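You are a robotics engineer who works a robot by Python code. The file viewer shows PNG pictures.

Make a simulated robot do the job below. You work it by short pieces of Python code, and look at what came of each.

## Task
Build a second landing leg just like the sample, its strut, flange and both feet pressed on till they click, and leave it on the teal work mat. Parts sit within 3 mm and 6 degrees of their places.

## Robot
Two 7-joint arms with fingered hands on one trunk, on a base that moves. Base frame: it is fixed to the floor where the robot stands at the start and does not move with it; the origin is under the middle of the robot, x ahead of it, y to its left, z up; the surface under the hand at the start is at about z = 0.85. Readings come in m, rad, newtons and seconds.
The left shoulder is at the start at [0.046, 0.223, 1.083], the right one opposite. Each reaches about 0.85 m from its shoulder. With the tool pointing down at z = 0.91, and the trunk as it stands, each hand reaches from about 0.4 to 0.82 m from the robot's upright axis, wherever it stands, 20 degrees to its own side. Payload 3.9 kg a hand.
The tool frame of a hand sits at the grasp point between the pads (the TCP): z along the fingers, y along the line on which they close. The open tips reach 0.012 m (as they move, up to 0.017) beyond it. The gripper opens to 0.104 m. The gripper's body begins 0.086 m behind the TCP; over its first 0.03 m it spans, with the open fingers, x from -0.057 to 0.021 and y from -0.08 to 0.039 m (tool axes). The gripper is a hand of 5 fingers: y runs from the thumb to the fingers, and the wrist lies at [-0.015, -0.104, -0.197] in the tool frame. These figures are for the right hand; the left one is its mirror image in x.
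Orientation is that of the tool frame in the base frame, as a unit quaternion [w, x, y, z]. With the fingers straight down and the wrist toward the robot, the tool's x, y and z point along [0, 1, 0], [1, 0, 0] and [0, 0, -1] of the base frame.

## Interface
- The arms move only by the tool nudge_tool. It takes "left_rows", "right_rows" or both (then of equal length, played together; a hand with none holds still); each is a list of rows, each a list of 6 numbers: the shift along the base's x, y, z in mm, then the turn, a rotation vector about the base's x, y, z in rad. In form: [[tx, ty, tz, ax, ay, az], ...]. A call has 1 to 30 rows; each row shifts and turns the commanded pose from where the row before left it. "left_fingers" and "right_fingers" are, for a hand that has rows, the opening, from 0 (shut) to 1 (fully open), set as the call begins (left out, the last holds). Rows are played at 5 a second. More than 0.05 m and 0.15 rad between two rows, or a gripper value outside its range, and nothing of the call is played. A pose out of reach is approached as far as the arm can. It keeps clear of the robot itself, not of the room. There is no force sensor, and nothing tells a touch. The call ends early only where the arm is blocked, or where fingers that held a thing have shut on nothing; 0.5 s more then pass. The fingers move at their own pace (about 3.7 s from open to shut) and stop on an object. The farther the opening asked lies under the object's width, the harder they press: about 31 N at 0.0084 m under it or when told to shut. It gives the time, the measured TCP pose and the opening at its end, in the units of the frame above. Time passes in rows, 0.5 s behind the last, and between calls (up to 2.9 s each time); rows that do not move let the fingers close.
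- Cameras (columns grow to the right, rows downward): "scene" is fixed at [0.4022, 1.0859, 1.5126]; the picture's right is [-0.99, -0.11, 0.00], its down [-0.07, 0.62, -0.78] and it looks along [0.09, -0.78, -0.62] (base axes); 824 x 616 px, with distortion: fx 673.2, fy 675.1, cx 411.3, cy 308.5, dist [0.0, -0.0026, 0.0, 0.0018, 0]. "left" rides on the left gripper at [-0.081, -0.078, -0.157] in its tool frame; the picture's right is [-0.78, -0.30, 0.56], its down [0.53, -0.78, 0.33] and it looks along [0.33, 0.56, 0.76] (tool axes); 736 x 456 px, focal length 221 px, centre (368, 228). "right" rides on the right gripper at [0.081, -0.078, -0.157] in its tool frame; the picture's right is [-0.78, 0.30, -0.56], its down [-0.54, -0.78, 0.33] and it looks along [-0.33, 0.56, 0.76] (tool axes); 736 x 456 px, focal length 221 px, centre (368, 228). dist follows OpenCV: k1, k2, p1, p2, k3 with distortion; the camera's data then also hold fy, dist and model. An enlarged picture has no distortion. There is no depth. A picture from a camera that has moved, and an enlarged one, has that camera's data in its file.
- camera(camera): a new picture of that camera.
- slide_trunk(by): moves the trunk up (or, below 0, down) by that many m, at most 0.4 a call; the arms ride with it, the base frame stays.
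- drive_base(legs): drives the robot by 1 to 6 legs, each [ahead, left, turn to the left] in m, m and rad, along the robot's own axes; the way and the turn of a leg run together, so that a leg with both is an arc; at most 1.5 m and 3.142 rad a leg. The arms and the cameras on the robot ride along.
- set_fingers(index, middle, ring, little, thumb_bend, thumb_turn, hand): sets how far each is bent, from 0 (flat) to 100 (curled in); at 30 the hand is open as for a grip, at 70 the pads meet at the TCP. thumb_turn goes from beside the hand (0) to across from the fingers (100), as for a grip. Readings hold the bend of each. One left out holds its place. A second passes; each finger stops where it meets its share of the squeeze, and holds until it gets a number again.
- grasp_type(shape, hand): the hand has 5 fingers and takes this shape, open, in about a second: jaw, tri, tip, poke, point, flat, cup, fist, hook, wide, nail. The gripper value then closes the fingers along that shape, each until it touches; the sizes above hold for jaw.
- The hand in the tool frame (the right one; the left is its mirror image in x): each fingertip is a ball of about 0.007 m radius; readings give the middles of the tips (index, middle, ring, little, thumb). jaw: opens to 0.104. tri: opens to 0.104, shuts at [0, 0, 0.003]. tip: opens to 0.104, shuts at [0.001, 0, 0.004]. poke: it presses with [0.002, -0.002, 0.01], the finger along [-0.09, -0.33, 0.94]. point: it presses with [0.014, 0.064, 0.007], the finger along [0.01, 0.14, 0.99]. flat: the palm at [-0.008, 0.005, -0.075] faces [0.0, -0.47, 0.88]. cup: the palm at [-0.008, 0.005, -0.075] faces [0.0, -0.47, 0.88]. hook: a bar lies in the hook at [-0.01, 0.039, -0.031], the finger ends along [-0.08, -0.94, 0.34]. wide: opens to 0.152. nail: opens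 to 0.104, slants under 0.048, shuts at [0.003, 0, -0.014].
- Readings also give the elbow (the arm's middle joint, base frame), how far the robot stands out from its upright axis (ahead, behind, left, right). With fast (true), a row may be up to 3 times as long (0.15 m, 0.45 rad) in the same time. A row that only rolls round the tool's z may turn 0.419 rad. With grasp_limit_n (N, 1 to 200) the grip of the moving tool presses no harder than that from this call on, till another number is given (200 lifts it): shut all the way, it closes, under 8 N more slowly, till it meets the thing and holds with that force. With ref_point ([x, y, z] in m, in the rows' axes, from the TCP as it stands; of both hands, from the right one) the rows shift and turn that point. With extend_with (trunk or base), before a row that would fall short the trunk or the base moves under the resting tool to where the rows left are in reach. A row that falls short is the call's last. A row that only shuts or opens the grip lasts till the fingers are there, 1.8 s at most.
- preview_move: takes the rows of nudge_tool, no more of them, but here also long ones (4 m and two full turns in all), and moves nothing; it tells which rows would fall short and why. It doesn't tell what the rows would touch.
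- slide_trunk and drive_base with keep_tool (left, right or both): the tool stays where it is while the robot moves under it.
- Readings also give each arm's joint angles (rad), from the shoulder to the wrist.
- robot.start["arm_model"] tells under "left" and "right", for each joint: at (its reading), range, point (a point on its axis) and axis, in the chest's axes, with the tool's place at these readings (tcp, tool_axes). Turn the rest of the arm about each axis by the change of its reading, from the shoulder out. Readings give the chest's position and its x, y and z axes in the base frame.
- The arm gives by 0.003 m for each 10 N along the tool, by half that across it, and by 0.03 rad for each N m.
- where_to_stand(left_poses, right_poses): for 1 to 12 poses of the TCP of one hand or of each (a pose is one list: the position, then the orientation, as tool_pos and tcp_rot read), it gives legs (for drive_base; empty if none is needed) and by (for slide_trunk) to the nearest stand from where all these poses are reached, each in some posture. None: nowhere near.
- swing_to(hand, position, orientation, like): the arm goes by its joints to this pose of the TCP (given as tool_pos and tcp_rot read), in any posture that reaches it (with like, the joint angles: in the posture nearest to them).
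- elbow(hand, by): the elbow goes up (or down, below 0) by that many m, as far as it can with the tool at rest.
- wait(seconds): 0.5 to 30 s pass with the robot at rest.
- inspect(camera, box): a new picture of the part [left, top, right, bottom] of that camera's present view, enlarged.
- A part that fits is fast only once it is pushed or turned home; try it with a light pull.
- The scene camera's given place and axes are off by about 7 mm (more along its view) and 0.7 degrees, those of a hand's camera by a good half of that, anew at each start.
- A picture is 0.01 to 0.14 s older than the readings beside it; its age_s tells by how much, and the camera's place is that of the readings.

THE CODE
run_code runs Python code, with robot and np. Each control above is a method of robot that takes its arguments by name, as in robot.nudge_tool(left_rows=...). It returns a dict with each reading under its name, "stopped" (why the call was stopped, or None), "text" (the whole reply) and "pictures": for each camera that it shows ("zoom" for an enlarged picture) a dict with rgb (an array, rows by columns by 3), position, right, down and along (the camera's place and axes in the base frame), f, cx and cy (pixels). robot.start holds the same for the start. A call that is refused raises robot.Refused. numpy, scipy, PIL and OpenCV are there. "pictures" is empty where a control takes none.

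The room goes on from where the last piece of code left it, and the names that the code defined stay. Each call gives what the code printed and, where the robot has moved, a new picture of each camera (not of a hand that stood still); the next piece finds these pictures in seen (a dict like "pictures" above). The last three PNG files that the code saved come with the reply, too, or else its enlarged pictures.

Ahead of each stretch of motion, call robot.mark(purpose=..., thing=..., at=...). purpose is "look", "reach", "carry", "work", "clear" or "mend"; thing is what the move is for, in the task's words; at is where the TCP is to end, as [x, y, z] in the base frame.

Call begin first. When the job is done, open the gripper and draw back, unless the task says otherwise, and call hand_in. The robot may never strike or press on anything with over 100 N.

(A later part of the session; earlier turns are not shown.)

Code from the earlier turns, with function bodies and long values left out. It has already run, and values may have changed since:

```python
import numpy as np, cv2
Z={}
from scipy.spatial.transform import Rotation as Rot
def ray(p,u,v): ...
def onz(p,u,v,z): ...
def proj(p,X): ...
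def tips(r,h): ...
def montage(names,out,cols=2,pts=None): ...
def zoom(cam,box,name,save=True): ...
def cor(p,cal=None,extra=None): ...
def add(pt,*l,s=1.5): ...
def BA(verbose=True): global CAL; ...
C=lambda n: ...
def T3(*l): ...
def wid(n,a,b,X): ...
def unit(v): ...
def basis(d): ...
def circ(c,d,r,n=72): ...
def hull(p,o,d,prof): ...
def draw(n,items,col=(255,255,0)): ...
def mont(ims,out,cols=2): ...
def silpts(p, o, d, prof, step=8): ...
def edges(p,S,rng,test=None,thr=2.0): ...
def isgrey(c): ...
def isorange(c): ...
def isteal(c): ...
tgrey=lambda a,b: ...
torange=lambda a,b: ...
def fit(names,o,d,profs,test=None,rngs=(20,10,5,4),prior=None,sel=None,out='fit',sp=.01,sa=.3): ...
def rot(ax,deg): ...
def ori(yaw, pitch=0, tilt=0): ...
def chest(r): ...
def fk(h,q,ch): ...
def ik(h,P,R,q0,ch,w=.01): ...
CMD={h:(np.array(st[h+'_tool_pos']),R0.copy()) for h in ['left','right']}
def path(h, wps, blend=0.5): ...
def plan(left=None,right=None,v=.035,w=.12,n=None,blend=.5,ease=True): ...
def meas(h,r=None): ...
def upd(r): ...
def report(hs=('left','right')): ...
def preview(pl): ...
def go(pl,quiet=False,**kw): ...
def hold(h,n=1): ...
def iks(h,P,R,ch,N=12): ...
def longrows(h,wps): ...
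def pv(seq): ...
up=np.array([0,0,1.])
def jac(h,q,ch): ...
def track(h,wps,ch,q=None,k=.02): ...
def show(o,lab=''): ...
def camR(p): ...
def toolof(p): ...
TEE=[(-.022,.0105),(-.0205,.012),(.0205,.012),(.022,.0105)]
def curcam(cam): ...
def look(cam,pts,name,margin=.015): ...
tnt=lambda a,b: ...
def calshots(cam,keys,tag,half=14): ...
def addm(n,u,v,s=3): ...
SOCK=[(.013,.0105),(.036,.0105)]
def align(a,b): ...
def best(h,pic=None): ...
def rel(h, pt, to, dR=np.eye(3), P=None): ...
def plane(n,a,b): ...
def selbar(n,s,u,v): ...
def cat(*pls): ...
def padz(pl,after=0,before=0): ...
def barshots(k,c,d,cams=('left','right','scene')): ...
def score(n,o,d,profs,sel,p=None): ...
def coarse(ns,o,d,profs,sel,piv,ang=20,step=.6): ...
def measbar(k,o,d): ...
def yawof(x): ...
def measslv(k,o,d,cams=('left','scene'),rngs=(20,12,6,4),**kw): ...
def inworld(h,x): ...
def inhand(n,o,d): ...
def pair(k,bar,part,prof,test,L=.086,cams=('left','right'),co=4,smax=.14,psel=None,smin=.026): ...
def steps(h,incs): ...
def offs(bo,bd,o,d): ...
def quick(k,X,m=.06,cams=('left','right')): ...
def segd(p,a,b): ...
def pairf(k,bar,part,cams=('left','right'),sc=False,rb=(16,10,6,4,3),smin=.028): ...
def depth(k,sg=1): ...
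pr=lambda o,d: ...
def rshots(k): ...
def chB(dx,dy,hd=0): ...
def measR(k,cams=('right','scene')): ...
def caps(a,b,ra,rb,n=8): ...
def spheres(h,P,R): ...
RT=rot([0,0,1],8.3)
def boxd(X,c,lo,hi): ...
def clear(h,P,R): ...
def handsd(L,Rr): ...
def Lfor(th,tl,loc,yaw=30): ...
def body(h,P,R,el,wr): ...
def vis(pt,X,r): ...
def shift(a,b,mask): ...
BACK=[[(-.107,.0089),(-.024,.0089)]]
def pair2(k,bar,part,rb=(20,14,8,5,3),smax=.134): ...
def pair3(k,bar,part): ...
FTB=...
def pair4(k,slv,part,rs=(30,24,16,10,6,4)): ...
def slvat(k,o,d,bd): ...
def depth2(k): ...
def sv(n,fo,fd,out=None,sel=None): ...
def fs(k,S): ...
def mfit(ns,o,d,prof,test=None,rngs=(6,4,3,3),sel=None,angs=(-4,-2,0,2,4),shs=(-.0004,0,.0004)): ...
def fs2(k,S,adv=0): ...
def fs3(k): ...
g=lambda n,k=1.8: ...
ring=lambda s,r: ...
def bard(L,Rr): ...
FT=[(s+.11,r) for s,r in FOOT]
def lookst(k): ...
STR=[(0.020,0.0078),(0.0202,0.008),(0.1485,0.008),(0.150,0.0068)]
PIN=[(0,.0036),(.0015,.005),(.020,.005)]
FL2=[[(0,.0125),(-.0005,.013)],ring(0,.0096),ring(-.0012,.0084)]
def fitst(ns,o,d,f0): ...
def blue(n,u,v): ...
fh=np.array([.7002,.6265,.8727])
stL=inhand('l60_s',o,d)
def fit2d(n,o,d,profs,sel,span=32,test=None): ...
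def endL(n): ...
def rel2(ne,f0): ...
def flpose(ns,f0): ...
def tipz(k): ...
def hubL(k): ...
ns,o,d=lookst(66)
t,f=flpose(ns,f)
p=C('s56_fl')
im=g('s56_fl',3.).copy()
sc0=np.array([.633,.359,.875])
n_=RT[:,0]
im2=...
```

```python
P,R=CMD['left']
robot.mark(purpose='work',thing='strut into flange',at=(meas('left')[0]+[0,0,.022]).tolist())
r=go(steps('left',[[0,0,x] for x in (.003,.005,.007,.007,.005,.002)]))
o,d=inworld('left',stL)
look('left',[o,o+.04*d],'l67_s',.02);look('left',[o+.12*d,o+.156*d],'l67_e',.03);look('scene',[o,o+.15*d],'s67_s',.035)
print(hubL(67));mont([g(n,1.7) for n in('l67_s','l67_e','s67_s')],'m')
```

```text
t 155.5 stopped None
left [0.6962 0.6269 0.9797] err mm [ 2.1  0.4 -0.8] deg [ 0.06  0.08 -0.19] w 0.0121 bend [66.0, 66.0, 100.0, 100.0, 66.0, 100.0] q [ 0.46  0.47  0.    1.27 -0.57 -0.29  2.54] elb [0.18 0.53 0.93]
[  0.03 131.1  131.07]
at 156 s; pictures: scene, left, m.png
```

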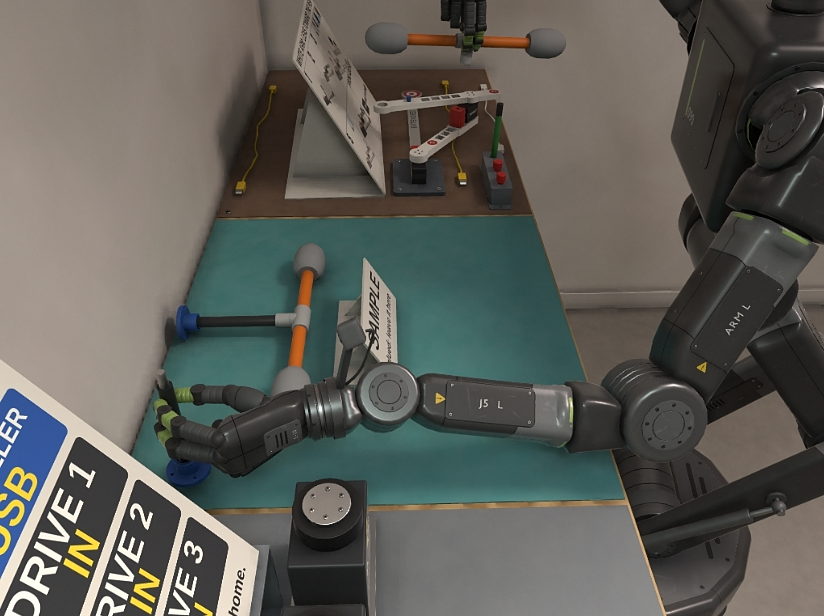

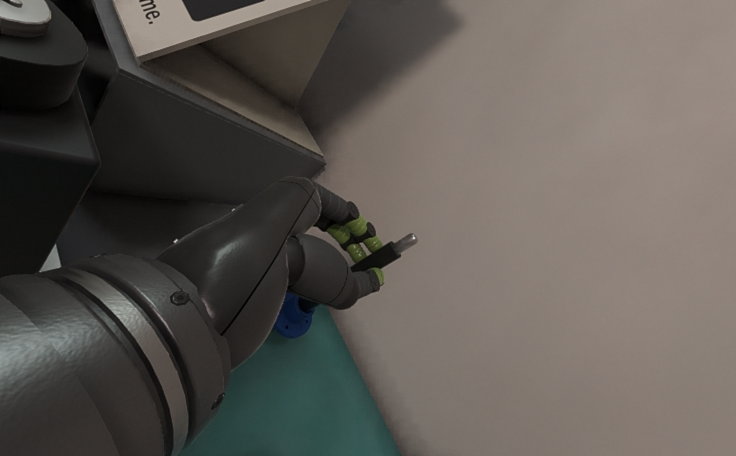

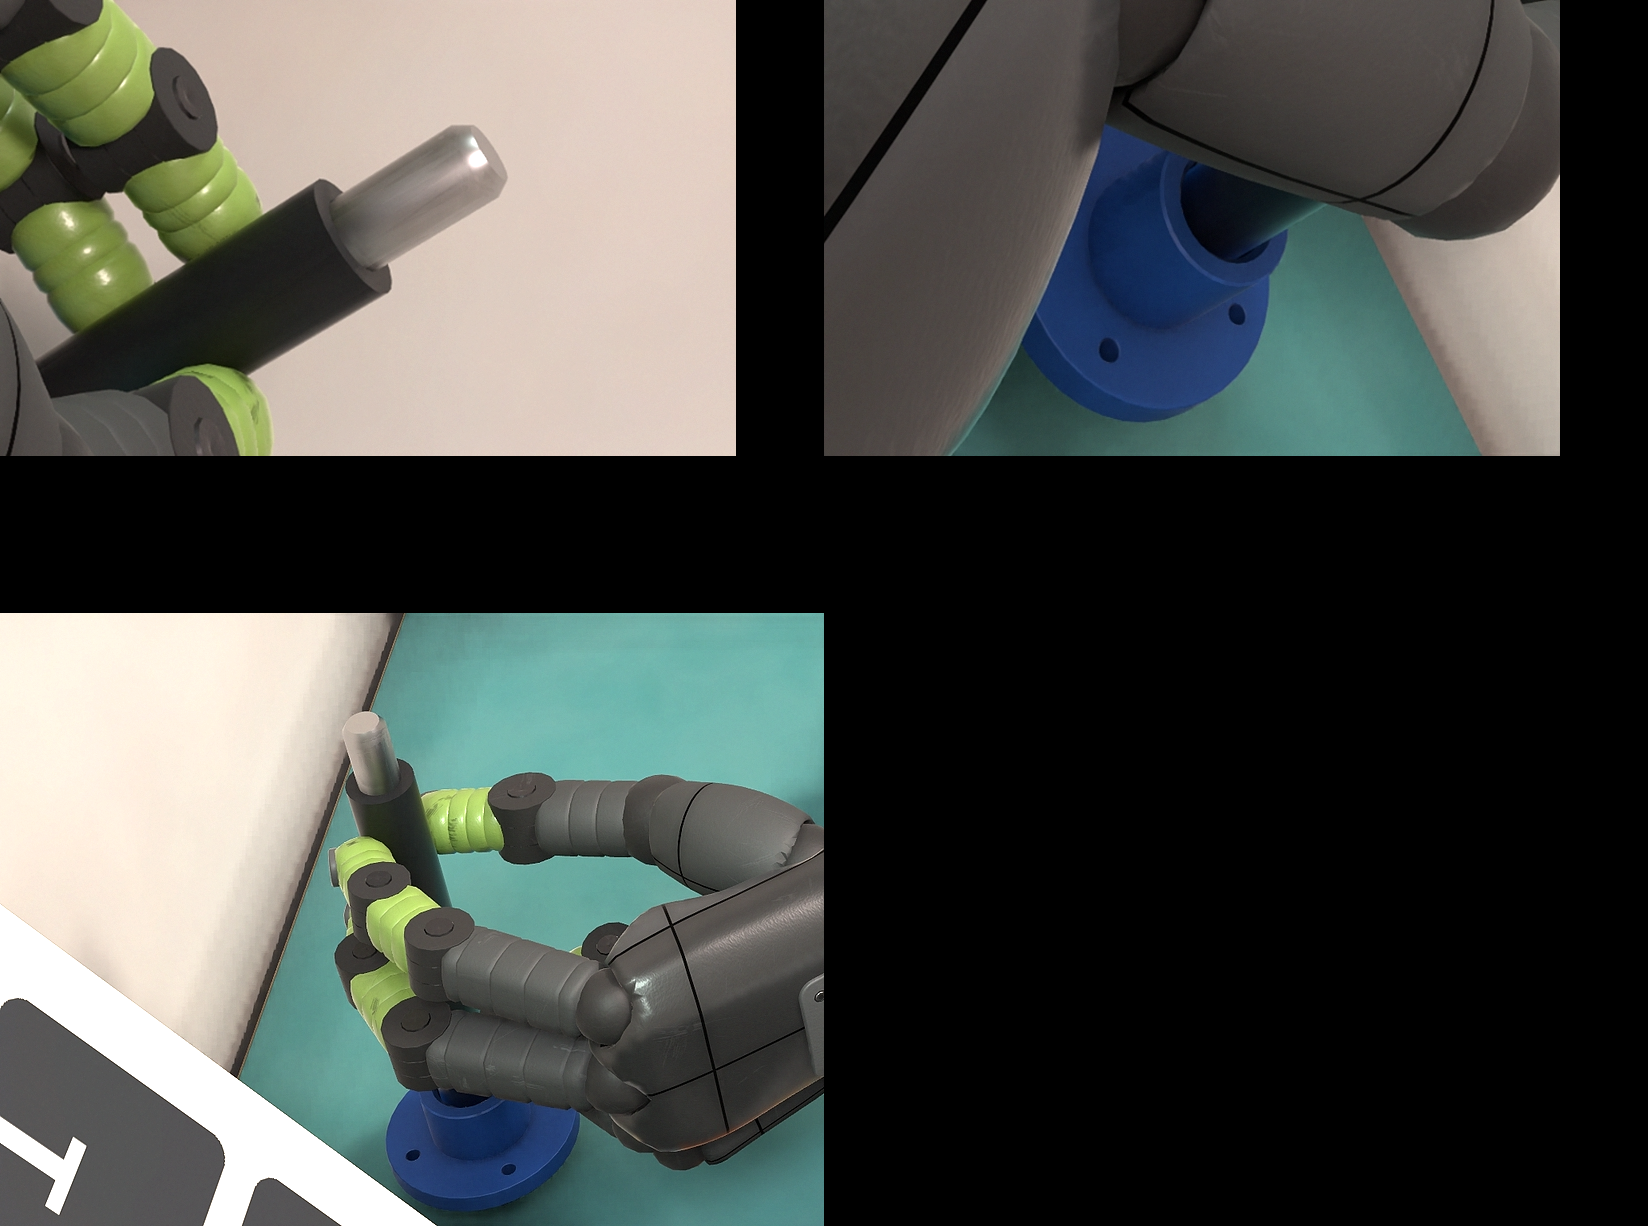

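```python
P,R=toolof(Z['l67_e']);o,d=P+R@stL[0],R@stL[1];c0=o+.15*d;Hs=[]
for u,v in ((285,350),(413,314)):
    c,dr=ray(C('l67_e'),u,v);X=c+dr*((c0-c)@d)/(dr@d);Hs.append(R.T@(X-P));print(Hs[-1])
dh=Hs[1]-Hs[0];print('hole angle from z toward y',np.degrees(np.arctan2(dh[1],dh[2])),np.linalg.norm(dh))
p=C('s67_s');Xs=[onz(p,u,v,c0[2]) for u,v in((413,542),(508,556))];dd=Xs[1]-Xs[0];print('azimuth',np.degrees(np.arctan2(dd[1],dd[0]))-135,'zL az',np.degrees(np.arctan2(R[1,2],R[0,2])))
P,R=CMD['left']
for (x,y,z,yw) in [(.47,.14,.965,44),(.52,.14,.965,44),(.56,.12,.965,44),(.52,.14,.965,30),(.55,.25,1.07,44),(.58,.3,1.07,55),(.42,.2,.965,20),(.40,.25,.965,10)]:
    Ry=yw-90-214
    seq=[((P+[-.02,-.02,.085],R),None),(([.6,.36,1.085],ori((yw+75)/2,0,-90)),None),(([x,y,1.075],ori(yw,0,-90)),None),(([x,y,z],ori(yw,0,-90)),None),(None,([x,y,z+.11],ori(Ry))),(None,([x,y,z+.055],ori(Ry)))]
    print((x,y,z,yw),pv(seq))
```

```text
[ 0.105  -0.0154 -0.0055]
[ 0.1051 -0.0096  0.021 ]
hole angle from z toward y 12.356276810150103 0.027155344947456327
azimuth 42.024594212870596 zL az -15.201107182606204
(0.47, 0.14, 0.965, 44) every row is in reach
(0.52, 0.14, 0.965, 44) every row is in reach
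(0.56, 0.12, 0.965, 44) every row is in reach
(0.52, 0.14, 0.965, 30) every row is in reach
(0.55, 0.25, 1.07, 44) every row is in reach
(0.58, 0.3, 1.07, 55) right hand would fall short: row 5, 6 (row 5: the arm is stretched; short by 0.067 m and 0.017 rad; no clear posture reaches the last pose from here; it does with the base 0.1 m ahead and 0.0 to the left; it does with the tool turned by [0.192, -0.489, 0.0] rad about the base axes)
(0.42, 0.2, 0.965, 20) every row is in reach
(0.4, 0.25, 0.965, 10) every row is in reach
at 156 s; pictures: scene
```

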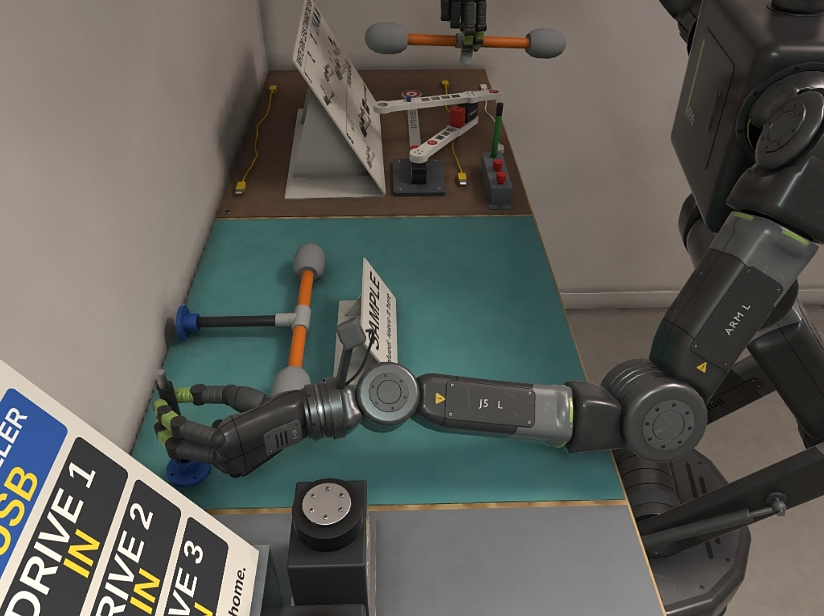

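```python
barR2=(np.array([-.0008,-.0008,-.0018]),unit([-.9983,.0002,-.0587]))
M=np.array([.515,.135,.966]);RM=ori(44,0,-90)
tipM=M+RM@stL[0]+[.003,0,0]
RRm=ori(-258.6);RRm=align(RRm@barR2[1],unit(RRm@barR2[1]*[1,1,0]))@RRm
PRm=tipM+[0,.001,.022+.036]-RRm@barR2[0];print(tipM,PRm)
P,R=CMD['left'];PR,RR=CMD['right']
Lw=[(P+[-.008,-.015,.07],R),([.615,.38,1.078],ori(60,0,-90)),(M+[.012,.045,.095],ori(46,0,-90)),(M+[0,0,.03],RM),(M,RM)]
plL=plan(left=Lw,v=.033,w=.1);nL=len(plL['left']['rows'])
plR=plan(right=[(PRm+[-.01,-.04,.04],RRm),(PRm,RRm)],v=.028);nR=len(plR['right']['rows'])
pl={**padz(plL,after=2),**padz(plR,before=nL+2-nR)}
for i in range(len(pl['left']['P'])):
    L=(pl['left']['P'][i],pl['left']['R'][i]);Rr=(pl['right']['P'][i],pl['right']['R'][i]);e=L[0]+L[1]@(stL[0]+.156*stL[1])
    print(i,'flange',e.round(3),'R',Rr[0].round(3),'hh',handsd(L,Rr),'bar',bard(L,Rr),'tip-mouth',(Rr[0]-[0,0,.035]-L[0]-L[1]@stL[0]).round(3),min(clear('left',*L).items(),key=lambda x:x[1]))
preview(pl)
LD=np.array([.478,.135,.879])
print(pv([(w,None) for w in Lw]+[((M+[-.02,0,.01],ori(26,16,-45)),None),((LD+[0,0,.04],ori(8.3,32.6)),None),((LD,ori(8.3,32.6)),None),((LD+[-.04,0,.08],ori(8.3,25)),None)]))
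print(rot([0,0,1],-3.1)@rot(rot([0,0,1],11.4)[:,0],90)@RM-ori(8.3,32.6))
```

```text
[0.5219 0.1325 1.0108] [0.5208 0.1341 1.0671]
0 flange [0.699 0.626 0.869] R [ 0.43  -0.125  1.12 ] hh 619 bar 611 tip-mouth [-0.269 -0.751  0.06 ] ('motor', 47)
1 flange [0.697 0.623 0.882] R [ 0.43  -0.125  1.12 ] hh 612 bar 606 tip-mouth [-0.267 -0.748  0.047] ('motor', 53)
2 flange [0.694 0.618 0.905] R [ 0.43  -0.125  1.12 ] hh 602 bar 596 tip-mouth [-0.265 -0.743  0.024] ('motor', 58)
3 flange [0.687 0.597 0.928] R [ 0.43  -0.125  1.12 ] hh 580 bar 577 tip-mouth [-0.257 -0.722  0.001] ('motor', 76)
4 flange [0.678 0.568 0.939] R [ 0.43  -0.125  1.12 ] hh 556 bar 556 tip-mouth [-0.248 -0.694 -0.01 ] ('sign', 78)
5 flange [0.668 0.538 0.946] R [ 0.43  -0.125  1.12 ] hh 532 bar 536 tip-mouth [-0.239 -0.664 -0.017] ('sign', 74)
6 flange [0.659 0.508 0.951] R [ 0.43  -0.125  1.12 ] hh 508 bar 515 tip-mouth [-0.229 -0.633 -0.022] ('sign', 74)
7 flange [0.649 0.477 0.955] R [ 0.43  -0.125  1.12 ] hh 485 bar 495 tip-mouth [-0.22  -0.603 -0.026] ('sign', 76)
8 flange [0.639 0.446 0.958] R [ 0.43  -0.125  1.12 ] hh 462 bar 476 tip-mouth [-0.21  -0.572 -0.029] ('sign', 83)
9 flange [0.629 0.416 0.96 ] R [ 0.43  -0.125  1.12 ] hh 440 bar 447 tip-mouth [-0.2   -0.542 -0.031] ('sign', 79)
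10 flange [0.618 0.385 0.961] R [ 0.43  -0.125  1.12 ] hh 418 bar 417 tip-mouth [-0.189 -0.511 -0.032] ('sign', 80)
11 flange [0.606 0.355 0.962] R [ 0.43  -0.125  1.12 ] hh 397 bar 387 tip-mouth [-0.177 -0.481 -0.033] ('sign', 81)
12 flange [0.595 0.325 0.961] R [ 0.434 -0.115  1.119] hh 368 bar 348 tip-mouth [-0.162 -0.441 -0.033] ('sign', 80)
13 flange [0.582 0.295 0.96 ] R [ 0.441 -0.095  1.118] hh 331 bar 302 tip-mouth [-0.142 -0.391 -0.032] ('sign', 79)
14 flange [0.569 0.265 0.957] R [ 0.451 -0.069  1.117] hh 277 bar 253 tip-mouth [-0.119 -0.335 -0.032] ('sign', 76)
15 flange [0.556 0.236 0.953] R [ 0.46  -0.043  1.115] hh 221 bar 208 tip-mouth [-0.097 -0.28  -0.029] ('sign', 73)
16 flange [0.544 0.207 0.947] R [ 0.47  -0.017  1.114] hh 169 bar 167 tip-mouth [-0.075 -0.225 -0.024] ('sign', 69)
17 flange [0.532 0.179 0.937] R [0.48  0.009 1.112] hh 127 bar 138 tip-mouth [-0.054 -0.17  -0.016] ('sign', 66)
18 flange [0.524 0.154 0.918] R [0.489 0.036 1.109] hh 109 bar 109 tip-mouth [-0.036 -0.12   0.   ] ('sign', 64)
19 flange [0.519 0.138 0.891] R [0.498 0.062 1.106] hh 119 bar 102 tip-mouth [-0.022 -0.077  0.024] ('sign', 63)
20 flange [0.518 0.131 0.868] R [0.507 0.087 1.1  ] hh 117 bar 98 tip-mouth [-0.012 -0.045  0.041] ('sign', 60)
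21 flange [0.518 0.131 0.855] R [0.515 0.112 1.089] hh 112 bar 77 tip-mouth [-0.004 -0.021  0.043] ('sign', 55)
22 flange [0.518 0.131 0.855] R [0.519 0.126 1.075] hh 97 bar 60 tip-mouth [ 0.    -0.006  0.029] ('sign', 55)
23 flange [0.518 0.131 0.855] R [0.521 0.134 1.067] hh 89 bar 52 tip-mouth [0.002 0.002 0.021] ('sign', 55)
23 rows: every row is in reach
left fingertips at the last pose, as now bent (base frame): [[0.53, 0.141, 0.973], [0.53, 0.141, 0.954], [0.47, 0.18, 0.94], [0.465, 0.183, 0.928], [0.511, 0.124, 0.963]]
right fingertips at the last pose, as now bent (base frame): [[0.508, 0.145, 1.064], [0.526, 0.149, 1.063], [0.549, 0.134, 1.131], [0.561, 0.134, 1.136], [0.524, 0.117, 1.066]]
every row is in reach
[[-0.  0. -0.]
 [ 0. -0.  0.]
 [ 0. -0. -0.]]
at 156 s; pictures: scene
```

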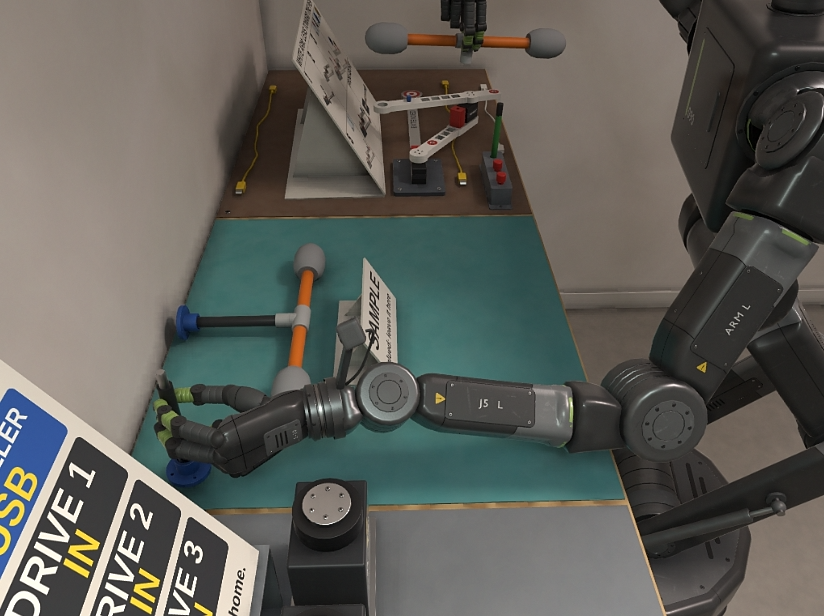

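```python
M=np.array([.515,.135,.969]);PRm=PRm+[0,0,.001]
Lw=[(P+[-.008,-.015,.075],R),([.62,.38,1.087],ori(60,0,-90)),(M+[.012,.04,.1],ori(46,0,-90)),(M+[0,0,.03],RM),(M+[0,0,.003],RM)]
plL=plan(left=Lw,v=.031,w=.1);save=dict(CMD);CMD['left']=Lw[-1];plL=cat(plL,steps('left',[[0,0,-.003]]));CMD.update(save);nL=len(plL['left']['rows'])
plR=plan(right=[(PRm+[-.01,-.04,.04],RRm),(PRm,RRm)],v=.026);nR=len(plR['right']['rows'])
pl={**padz(plL,after=2),**padz(plR,before=nL+2-nR)}
robot.mark(purpose='carry',thing='strut',at=M.tolist())
r=go(pl)
skR=(barR2[0],unit([-.0587,0,.9983]))
def lookj(k):
    o,d=inworld('left',stL);so,sd=inworld('right',skR);m=so+.036*sd
    look('left',[o+.03*d,m-.02*sd],'l%s_j'%k,.018);look('scene',[o+.03*d,m-.02*sd],'s%s_j'%k,.016);look('right',[o+.04*d,m-.01*sd],'r%s_j'%k,.022)
    ns=['l%s_j'%k,'s%s_j'%k,'r%s_j'%k]
    mont([np.clip(draw(n,[(o,d,STR),(o,d,PIN),(so,sd,SOCK)])*1.6,0,255).astype(np.uint8) for n in ns],'m');return ns
ns=lookj(68)
```

```text
t 161.7 stopped None
left [0.5168 0.1344 0.9668] err mm [ 1.8 -0.6 -2.2] deg [ 0.32  0.13 -0.21] w 0.0131 bend [67.0, 67.0, 100.0, 100.0, 65.0, 100.0] q [ 0.16  0.13 -0.73  1.92 -0.92 -0.71  2.57] elb [0.1  0.41 0.87]
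right [0.5203 0.1347 1.0696] err mm [-0.5  0.6  1.5] deg [-0.01 -0.03 -0.26] w 0.0172 bend [64.0, 64.0, 100.0, 100.0, 62.0, 100.0] q [ 1.99  0.33 -2.02  1.2  -0.49  1.17  1.98] elb [ 0.33 -0.15  1.3 ]
at 162 s; pictures: scene, right, left, m.png
```

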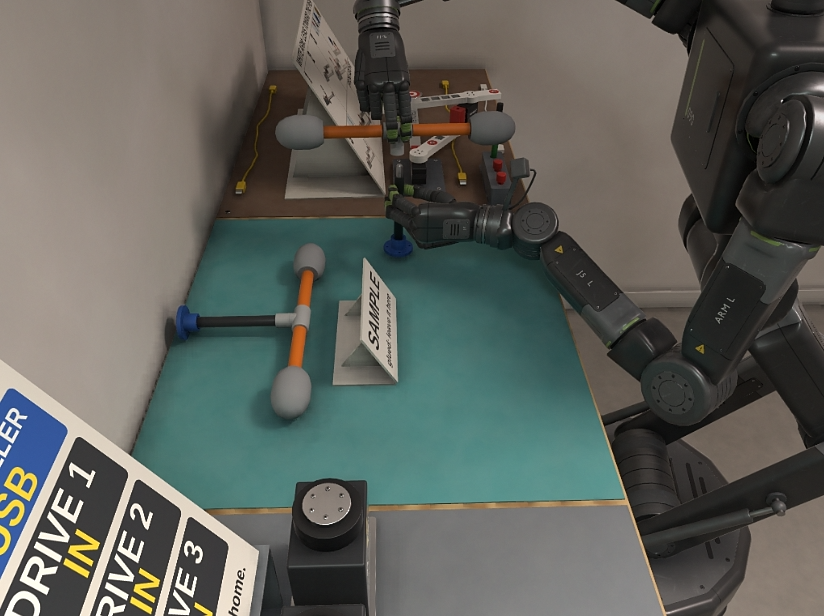

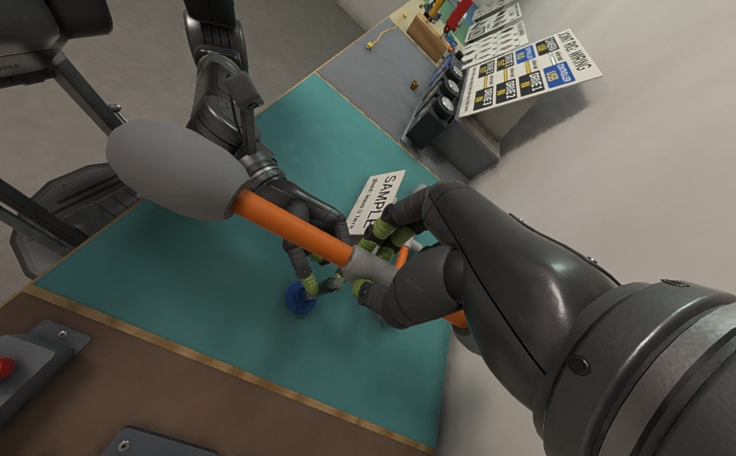

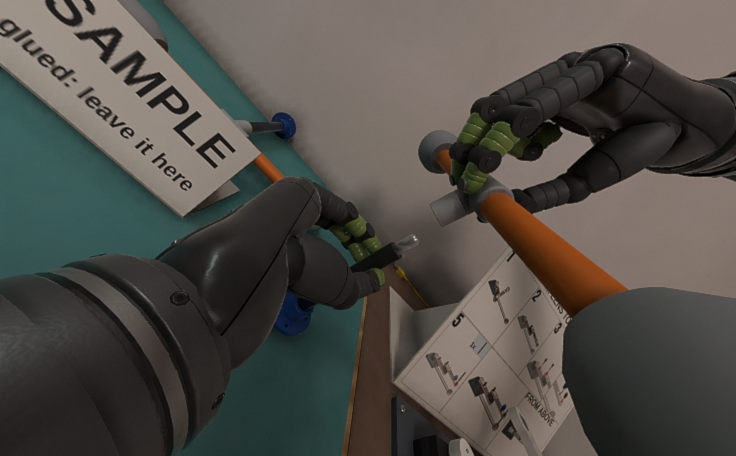

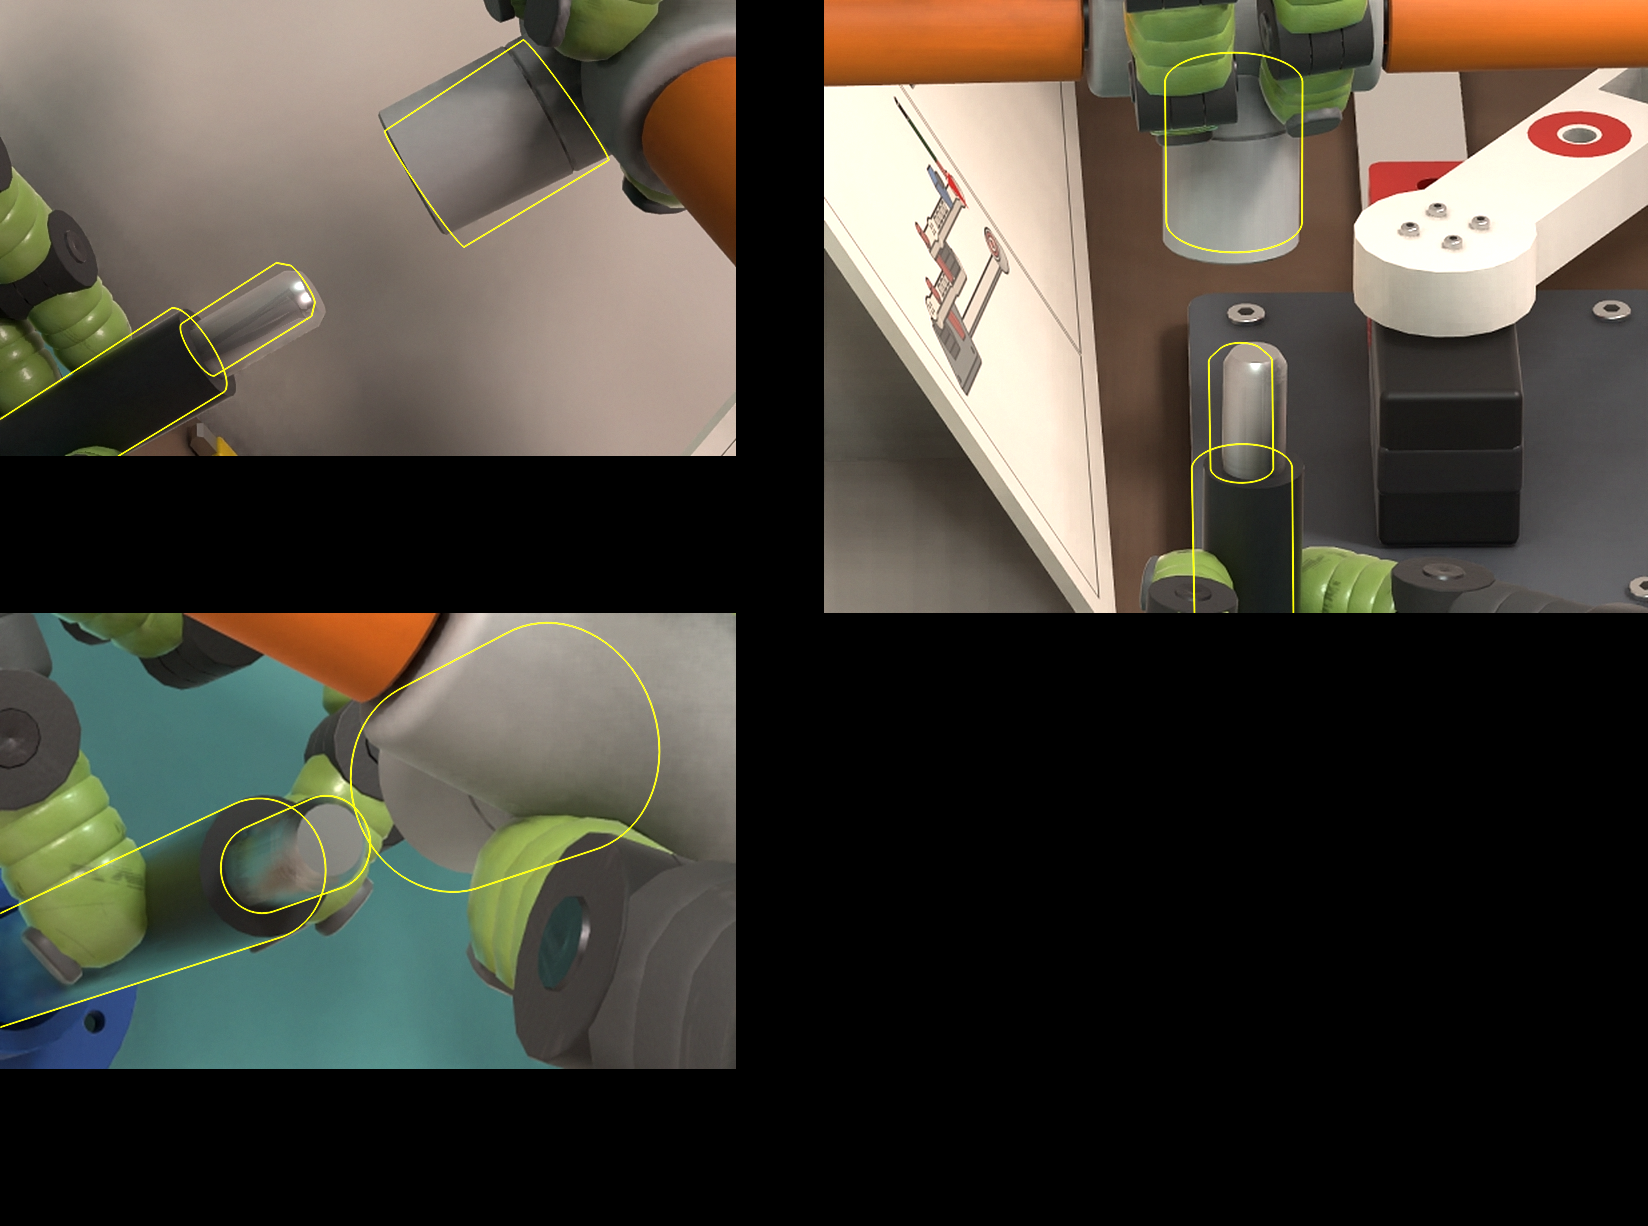

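```python
SK=[(-.02,.0105),(-.0004,.0105),(0,.0102)]
HUB=[(.132,.0125),(.1325,.013),(.15,.013)];DISC=[(.15,.025),(.156,.025)]
def joint(k,ns,o,d,m,sd,full=True):
    nl,nsx,nr=ns
    if full:
        look('left',[o+.12*d,o+.156*d],'l%s_e'%k,.03);look('scene',[o+.1*d,o+.156*d],'s%s_e'%k,.03)
    A=[fit2d(n,o,d,[STR,PIN],lambda n,s,u,v:s<.031,span=24) for n in (nl,nsx)];t,te=T3(*[a[0] for a in A]);ims=[];L=[(nl,A[0]),(nsx,A[1])]
    if full:
        ne=['l%s_e'%k,'s%s_e'%k]
        F=[fit2d(n,o+.15*d,d,[[(s-.15,r) for s,r in pr] for pr in (DISC,ring(.15,.025),ring(.1325,.013))],lambda n,s,u,v:True,span=40) for n in ne];f,fe=T3(*[a[0] for a in F]);d=unit(f-t);L+=list(zip(ne,F))
        print('disc',f,fe,'len %.1f'%(1000*np.linalg.norm(f-t)))
    for it in range(2):
        B=[fit2d(n,m,sd,[SK],lambda n,s,u,v:s>-.0195 and (n[0]=='l' or s>-.013),span=26 if it==0 else 6) for n in (nl,nsx)];m,me=T3(*[a[0] for a in B])
        if it==0:
            N=[]
            for n,b in zip((nl,nsx),B):
                c,dr=ray(C(n),*b[0][1:]);m1,d1=fit([n],c+dr*((m-c)@dr),sd,SK,None,rngs=(10,6,4,3),sel=lambda n,s,u,v:-.0195<s and (n[0]=='l' or s>-.013),out=None,sp=.001,sa=.1)
                N.append(unit(np.cross(d1,m1-c)))
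            bb=inworld('right',barR2)[1]
            s1=unit(np.cross(N[0],N[1]));s1*=np.sign(s1@sd);s2=unit(np.cross(N[0],bb));s2*=np.sign(s2@sd);print('socket dir',s1,'with bar',s2);sd=unit(s1+s2)
    for i,(n,a) in enumerate(L):
        im=g(n,1.7).copy()
        for q in np.r_[a[1],B[i][1] if i<2 else np.zeros((0,2))]: cv2.circle(im,(int(round(q[0])),int(round(q[1]))),1,(255,0,0),-1)
        ims.append(im)
    mont(ims,'m');gap=(t-m)@d;off=m+gap*d-t
    print('tip',t,te,d,'mouth',m,me,sd,'\ngap %.1f'%(gap*1000),'mouth off axis',(off*1000).round(2),'turn',np.degrees(np.cross(sd,d)).round(2),'\nstrut in L',*inhand(nl,t,d),'mouth in R',*inhand(nr,m,sd))
    return t,d,m,sd
o,d=inworld('left',stL);so,sd=inworld('right',skR);sd=rot(inworld('right',barR2)[1],5)@sd
t,d,m,sd=joint(68,ns,o,d,so+.036*sd,sd)
```

```text
disc [0.5201 0.1352 0.8628] [0.4, 0.4] len 149.7
fit [0.5213 0.1372 1.0348] [-0.0011  0.1029 -0.9947] n [53] med 0.03
fit [0.5214 0.1376 1.0338] [-0.0106  0.1251 -0.9921] n [39] med 0.08
socket dir [-0.008   0.105  -0.9944] with bar [-0.0211  0.109  -0.9938]
tip [0.5187 0.1313 1.0124] [0.5, 0.5] [ 0.0089  0.0264 -0.9996] mouth [0.5214 0.1374 1.0343] [0.4, 0.4] [-0.0145  0.107  -0.9942] 
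gap 21.7 mouth off axis [2.82 6.68 0.2 ] turn [-4.62 -1.34 -0.08] 
strut in L [-0.0447 -0.0009  0.004 ] [ 0.9997  0.0248 -0.008 ] mouth in R [-0.0009  0.0027  0.0331] [-0.0652  0.1073  0.9921]
at 162 s; pictures: m.png
```

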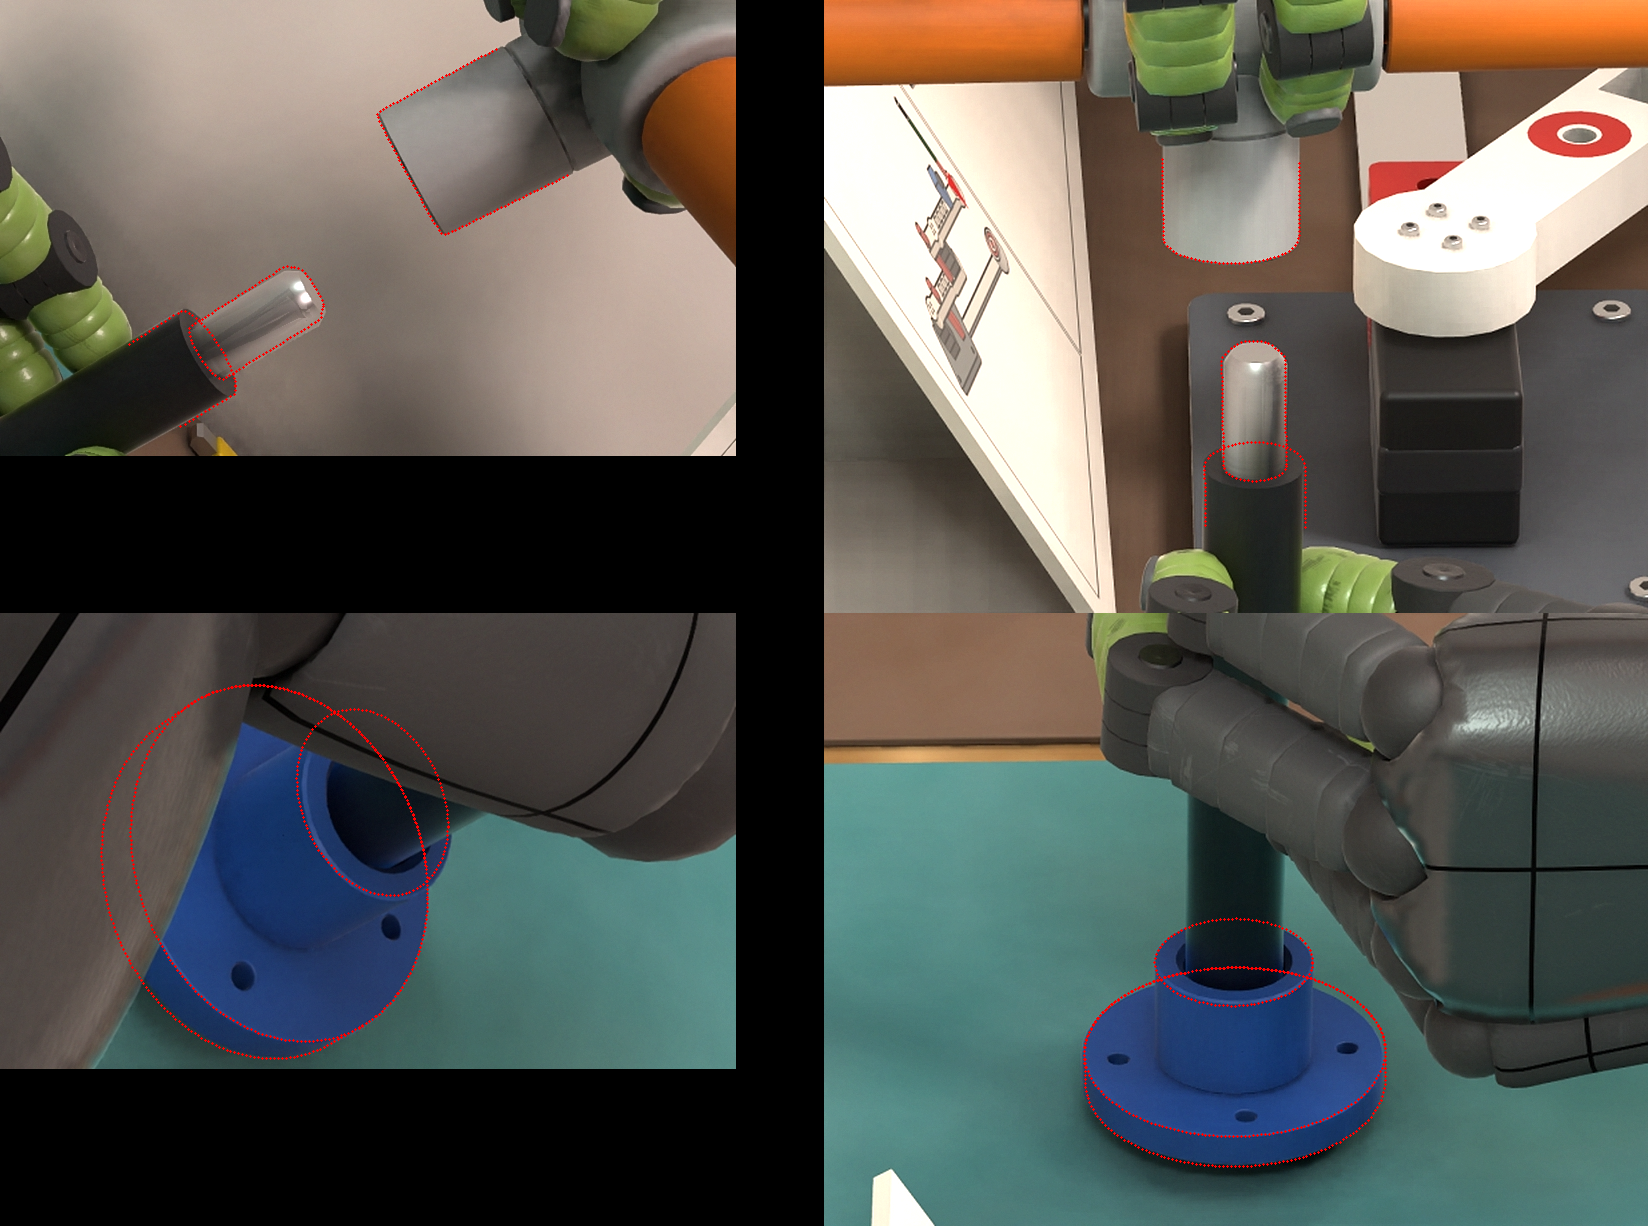

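```python
Xs=[onz(C('s68_e'),u,v,.8628) for u,v in((294,446),(523,435))];haz=np.degrees(np.arctan2(*(Xs[0]-Xs[1])[1::-1]))
b,bdd=inworld('right',barR2);look('right',[b-.17*bdd,b+.02*bdd],'r68_b',.025);look('scene',[b-.18*bdd,b+.18*bdd],'s68_b',.03)
b2,d2=fit(['s68_b','r68_b'],b,bdd,[FTB,FT,TEE]+BACK,None,rngs=(12,8,5,3),sel=lambda n,s,u,v:(-.104<s<-.03 or s<-.112 or (-.0225<s<.01 if n[0]=='r' else s>.112)),out=None);barR2=inhand('r68_b',b2,d2)
baz=np.degrees(np.arctan2(d2[1],d2[0]));print('holes',haz,'bar',baz,barR2,'perp',np.degrees(sd@d2),'tee->mouth',unit(m-b2),np.linalg.norm(m-b2))
sd=unit(np.array([-.008,.105,-.9944])*.4+.6*(sd-(sd@d2)*d2));print(sd)
stL=inhand('l68_j',t,d);mR=inhand('r68_j',m,sd);skR=(mR[0]-.036*mR[1],mR[1])
dR=rot(-d,np.clip(haz-baz,-4,4))@align(sd,d)
wp=rel('right',m,t-.004*d,dR,P=toolof(Z['r68_j'])[0]);print(wp[0]-CMD['right'][0],np.degrees(Rot.from_matrix(dR).as_rotvec()))
txt=pv([(None,wp),(None,(wp[0]+.032*d,wp[1]))]);print(txt)
if 'every row' in txt:
    robot.mark(purpose='carry',thing='crossbar onto strut',at=wp[0].tolist())
    r=go(plan(right=[wp],n=6))
    ns=lookj(69);t,d,m,sd=joint(69,ns,*inworld('left',stL),*inworld('right',mR))
```

```text
fit [0.5231 0.1321 1.0688] [ 0.9841  0.1776 -0.0008] n [118, 79] med 0.43
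holes 12.04167069175286 bar 10.232322134188047 (array([ 0.0004, -0.0028, -0.0013]), array([-0.9982, -0.0115, -0.0589])) perp 0.3120713304365057 tee->mouth [-0.0507  0.1517 -0.9871] 0.03487042874766427
[-0.0151  0.1056 -0.9943]
[-0.0035 -0.0035 -0.0178] [-4.543  -1.498   1.7287]
every row is in reach
t 163.1 stopped None
right [0.517  0.1303 1.0505] err mm [-0.3 -0.2  0.2] deg [ 0.09  0.21 -0.59] w 0.0172 bend [64.0, 64.0, 100.0, 100.0, 62.0, 100.0] q [ 2.    0.3  -2.06  1.23 -0.54  1.16  1.98] elb [ 0.34 -0.15  1.3 ]
disc [0.5196 0.1347 0.8628] [0.7, 0.7] len 150.2
fit [0.5187 0.1287 1.0173] [ 0.005   0.0244 -0.9997] n [64] med 0.09
fit [0.5184 0.1307 1.0166] [ 0.0029  0.0628 -0.998 ] n [46] med 0.34
socket dir [ 0.0077  0.0234 -0.9997] with bar [ 0.0014  0.0256 -0.9997]
tip [0.519  0.1304 1.013 ] [0.5, 0.5] [ 0.0039  0.0285 -0.9996] mouth [0.5186 0.1291 1.0168] [0.6, 0.6] [ 0.0046  0.0245 -0.9997] 
gap 3.9 mouth off axis [-0.43 -1.26 -0.04] turn [0.23 0.04 0.  ] 
strut in L [-0.0452 -0.0012  0.0049] [ 0.9997  0.0227 -0.013 ] mouth in R [-0.0009  0.0015  0.0328] [-0.0622  0.1049  0.9925]
at 163 s; pictures: scene, right, m.png
```

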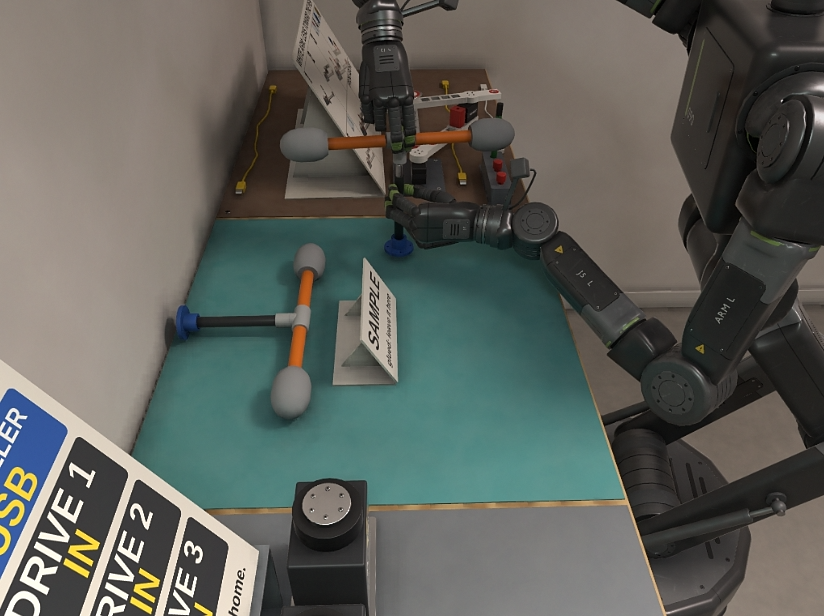

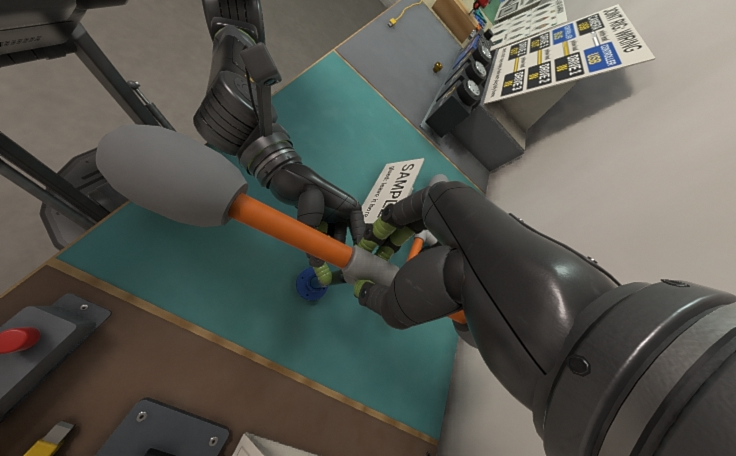

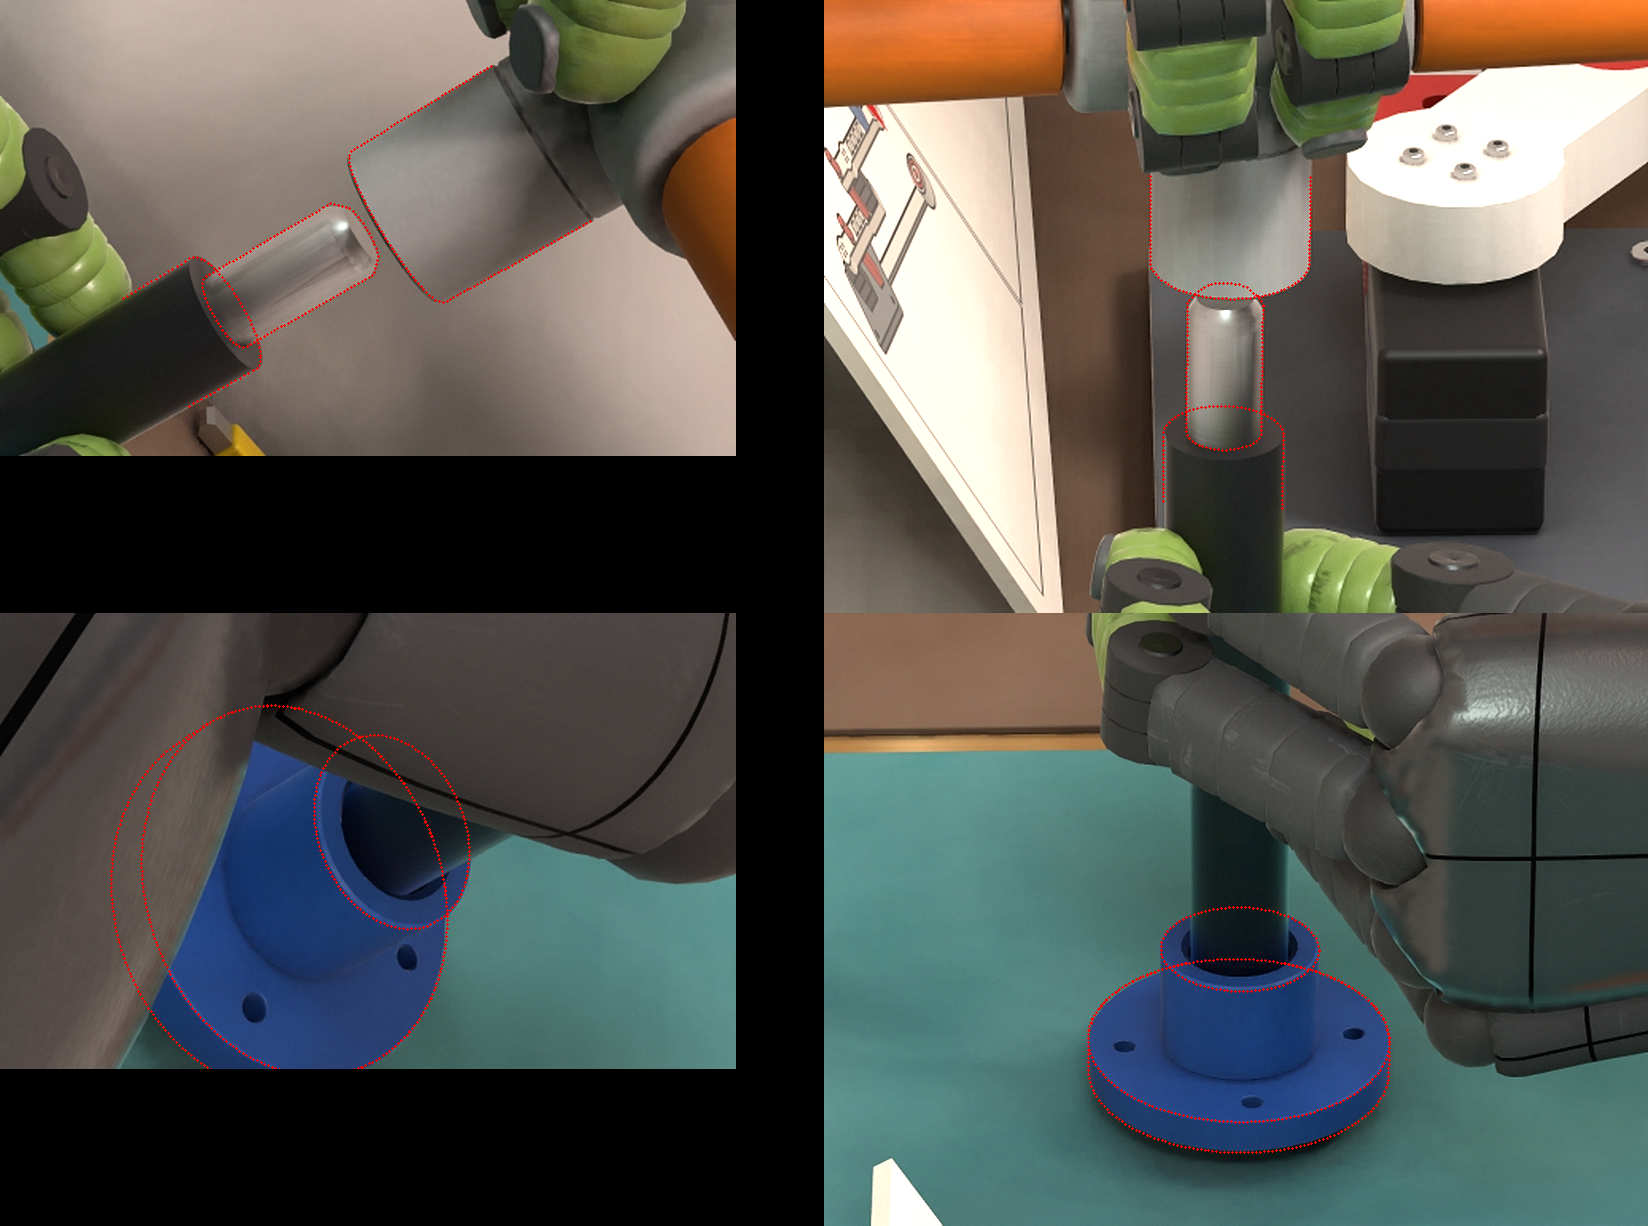

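```python
stL=inhand('l69_j',t,d);mR=inhand('r69_j',m,sd)
P,R=CMD['right'];dv=d.copy()
r=go(plan(right=[(P+[.0004,.00115,0]+.003*d,R)],n=3))
ns=lookj(70);t,d,m,sd=joint(70,ns,*inworld('left',stL),*inworld('right',mR))
def barfit(k):
    b,bdd=inworld('right',barR2);look('right',[b-.17*bdd,b+.02*bdd],'r%s_b'%k,.025);look('scene',[b-.18*bdd,b+.18*bdd],'s%s_b'%k,.03)
    b2,d2=fit(['s%s_b'%k,'r%s_b'%k],b,bdd,[FTB,FT,TEE]+BACK,None,rngs=(30,20,12,8,5,3),sel=lambda n,s,u,v:(-.104<s<-.03 or s<-.112 or (-.0225<s<.01 if n[0]=='r' else s>.112)),out='fitb')
    print('bar az',np.degrees(np.arctan2(d2[1],d2[0])).round(2),inhand('r%s_b'%k,b2,d2));return b2,d2
b2,d2=barfit(70)
```

```text
t 164.0 stopped None
right [0.5163 0.1305 1.0457] err mm [-1.5 -1.3 -1.6] deg [ 0.11  0.1  -0.35] w 0.0172 bend [64.0, 64.0, 100.0, 100.0, 62.0, 100.0] q [ 1.99  0.3  -2.06  1.23 -0.54  1.15  1.98] elb [ 0.34 -0.15  1.3 ]
disc [0.5195 0.1349 0.8629] [0.7, 0.7] len 150.3
fit [0.5185 0.1313 1.0136] [ 0.0034  0.0299 -0.9995] n [68] med 0.1
fit [0.5185 0.1327 1.0127] [ 0.0037  0.072  -0.9974] n [49] med 0.14
socket dir [ 0.009   0.028  -0.9996] with bar [ 0.0022  0.0303 -0.9995]
tip [0.5191 0.1305 1.0131] [0.6, 0.6] [ 0.0025  0.0292 -0.9996] mouth [0.5185 0.1315 1.0131] [0.6, 0.6] [ 0.0056  0.0292 -0.9996] 
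gap -0.0 mouth off axis [-0.61  1.03  0.03] turn [0.   0.17 0.01] 
strut in L [-0.0454 -0.0012  0.0049] [ 0.9996  0.0223 -0.0145] mouth in R [-0.002   0.0025  0.0319] [-0.0654  0.1093  0.9919]
fit [0.5195 0.1309 1.0481] [0.96   0.2794 0.0156] n [118, 176] med 0.49
bar az 16.23 (array([-0.0009, -0.0011, -0.0028]), array([-0.9952,  0.0639, -0.0747]))
at 164 s; pictures: scene, right, m.png, fitb.png
```

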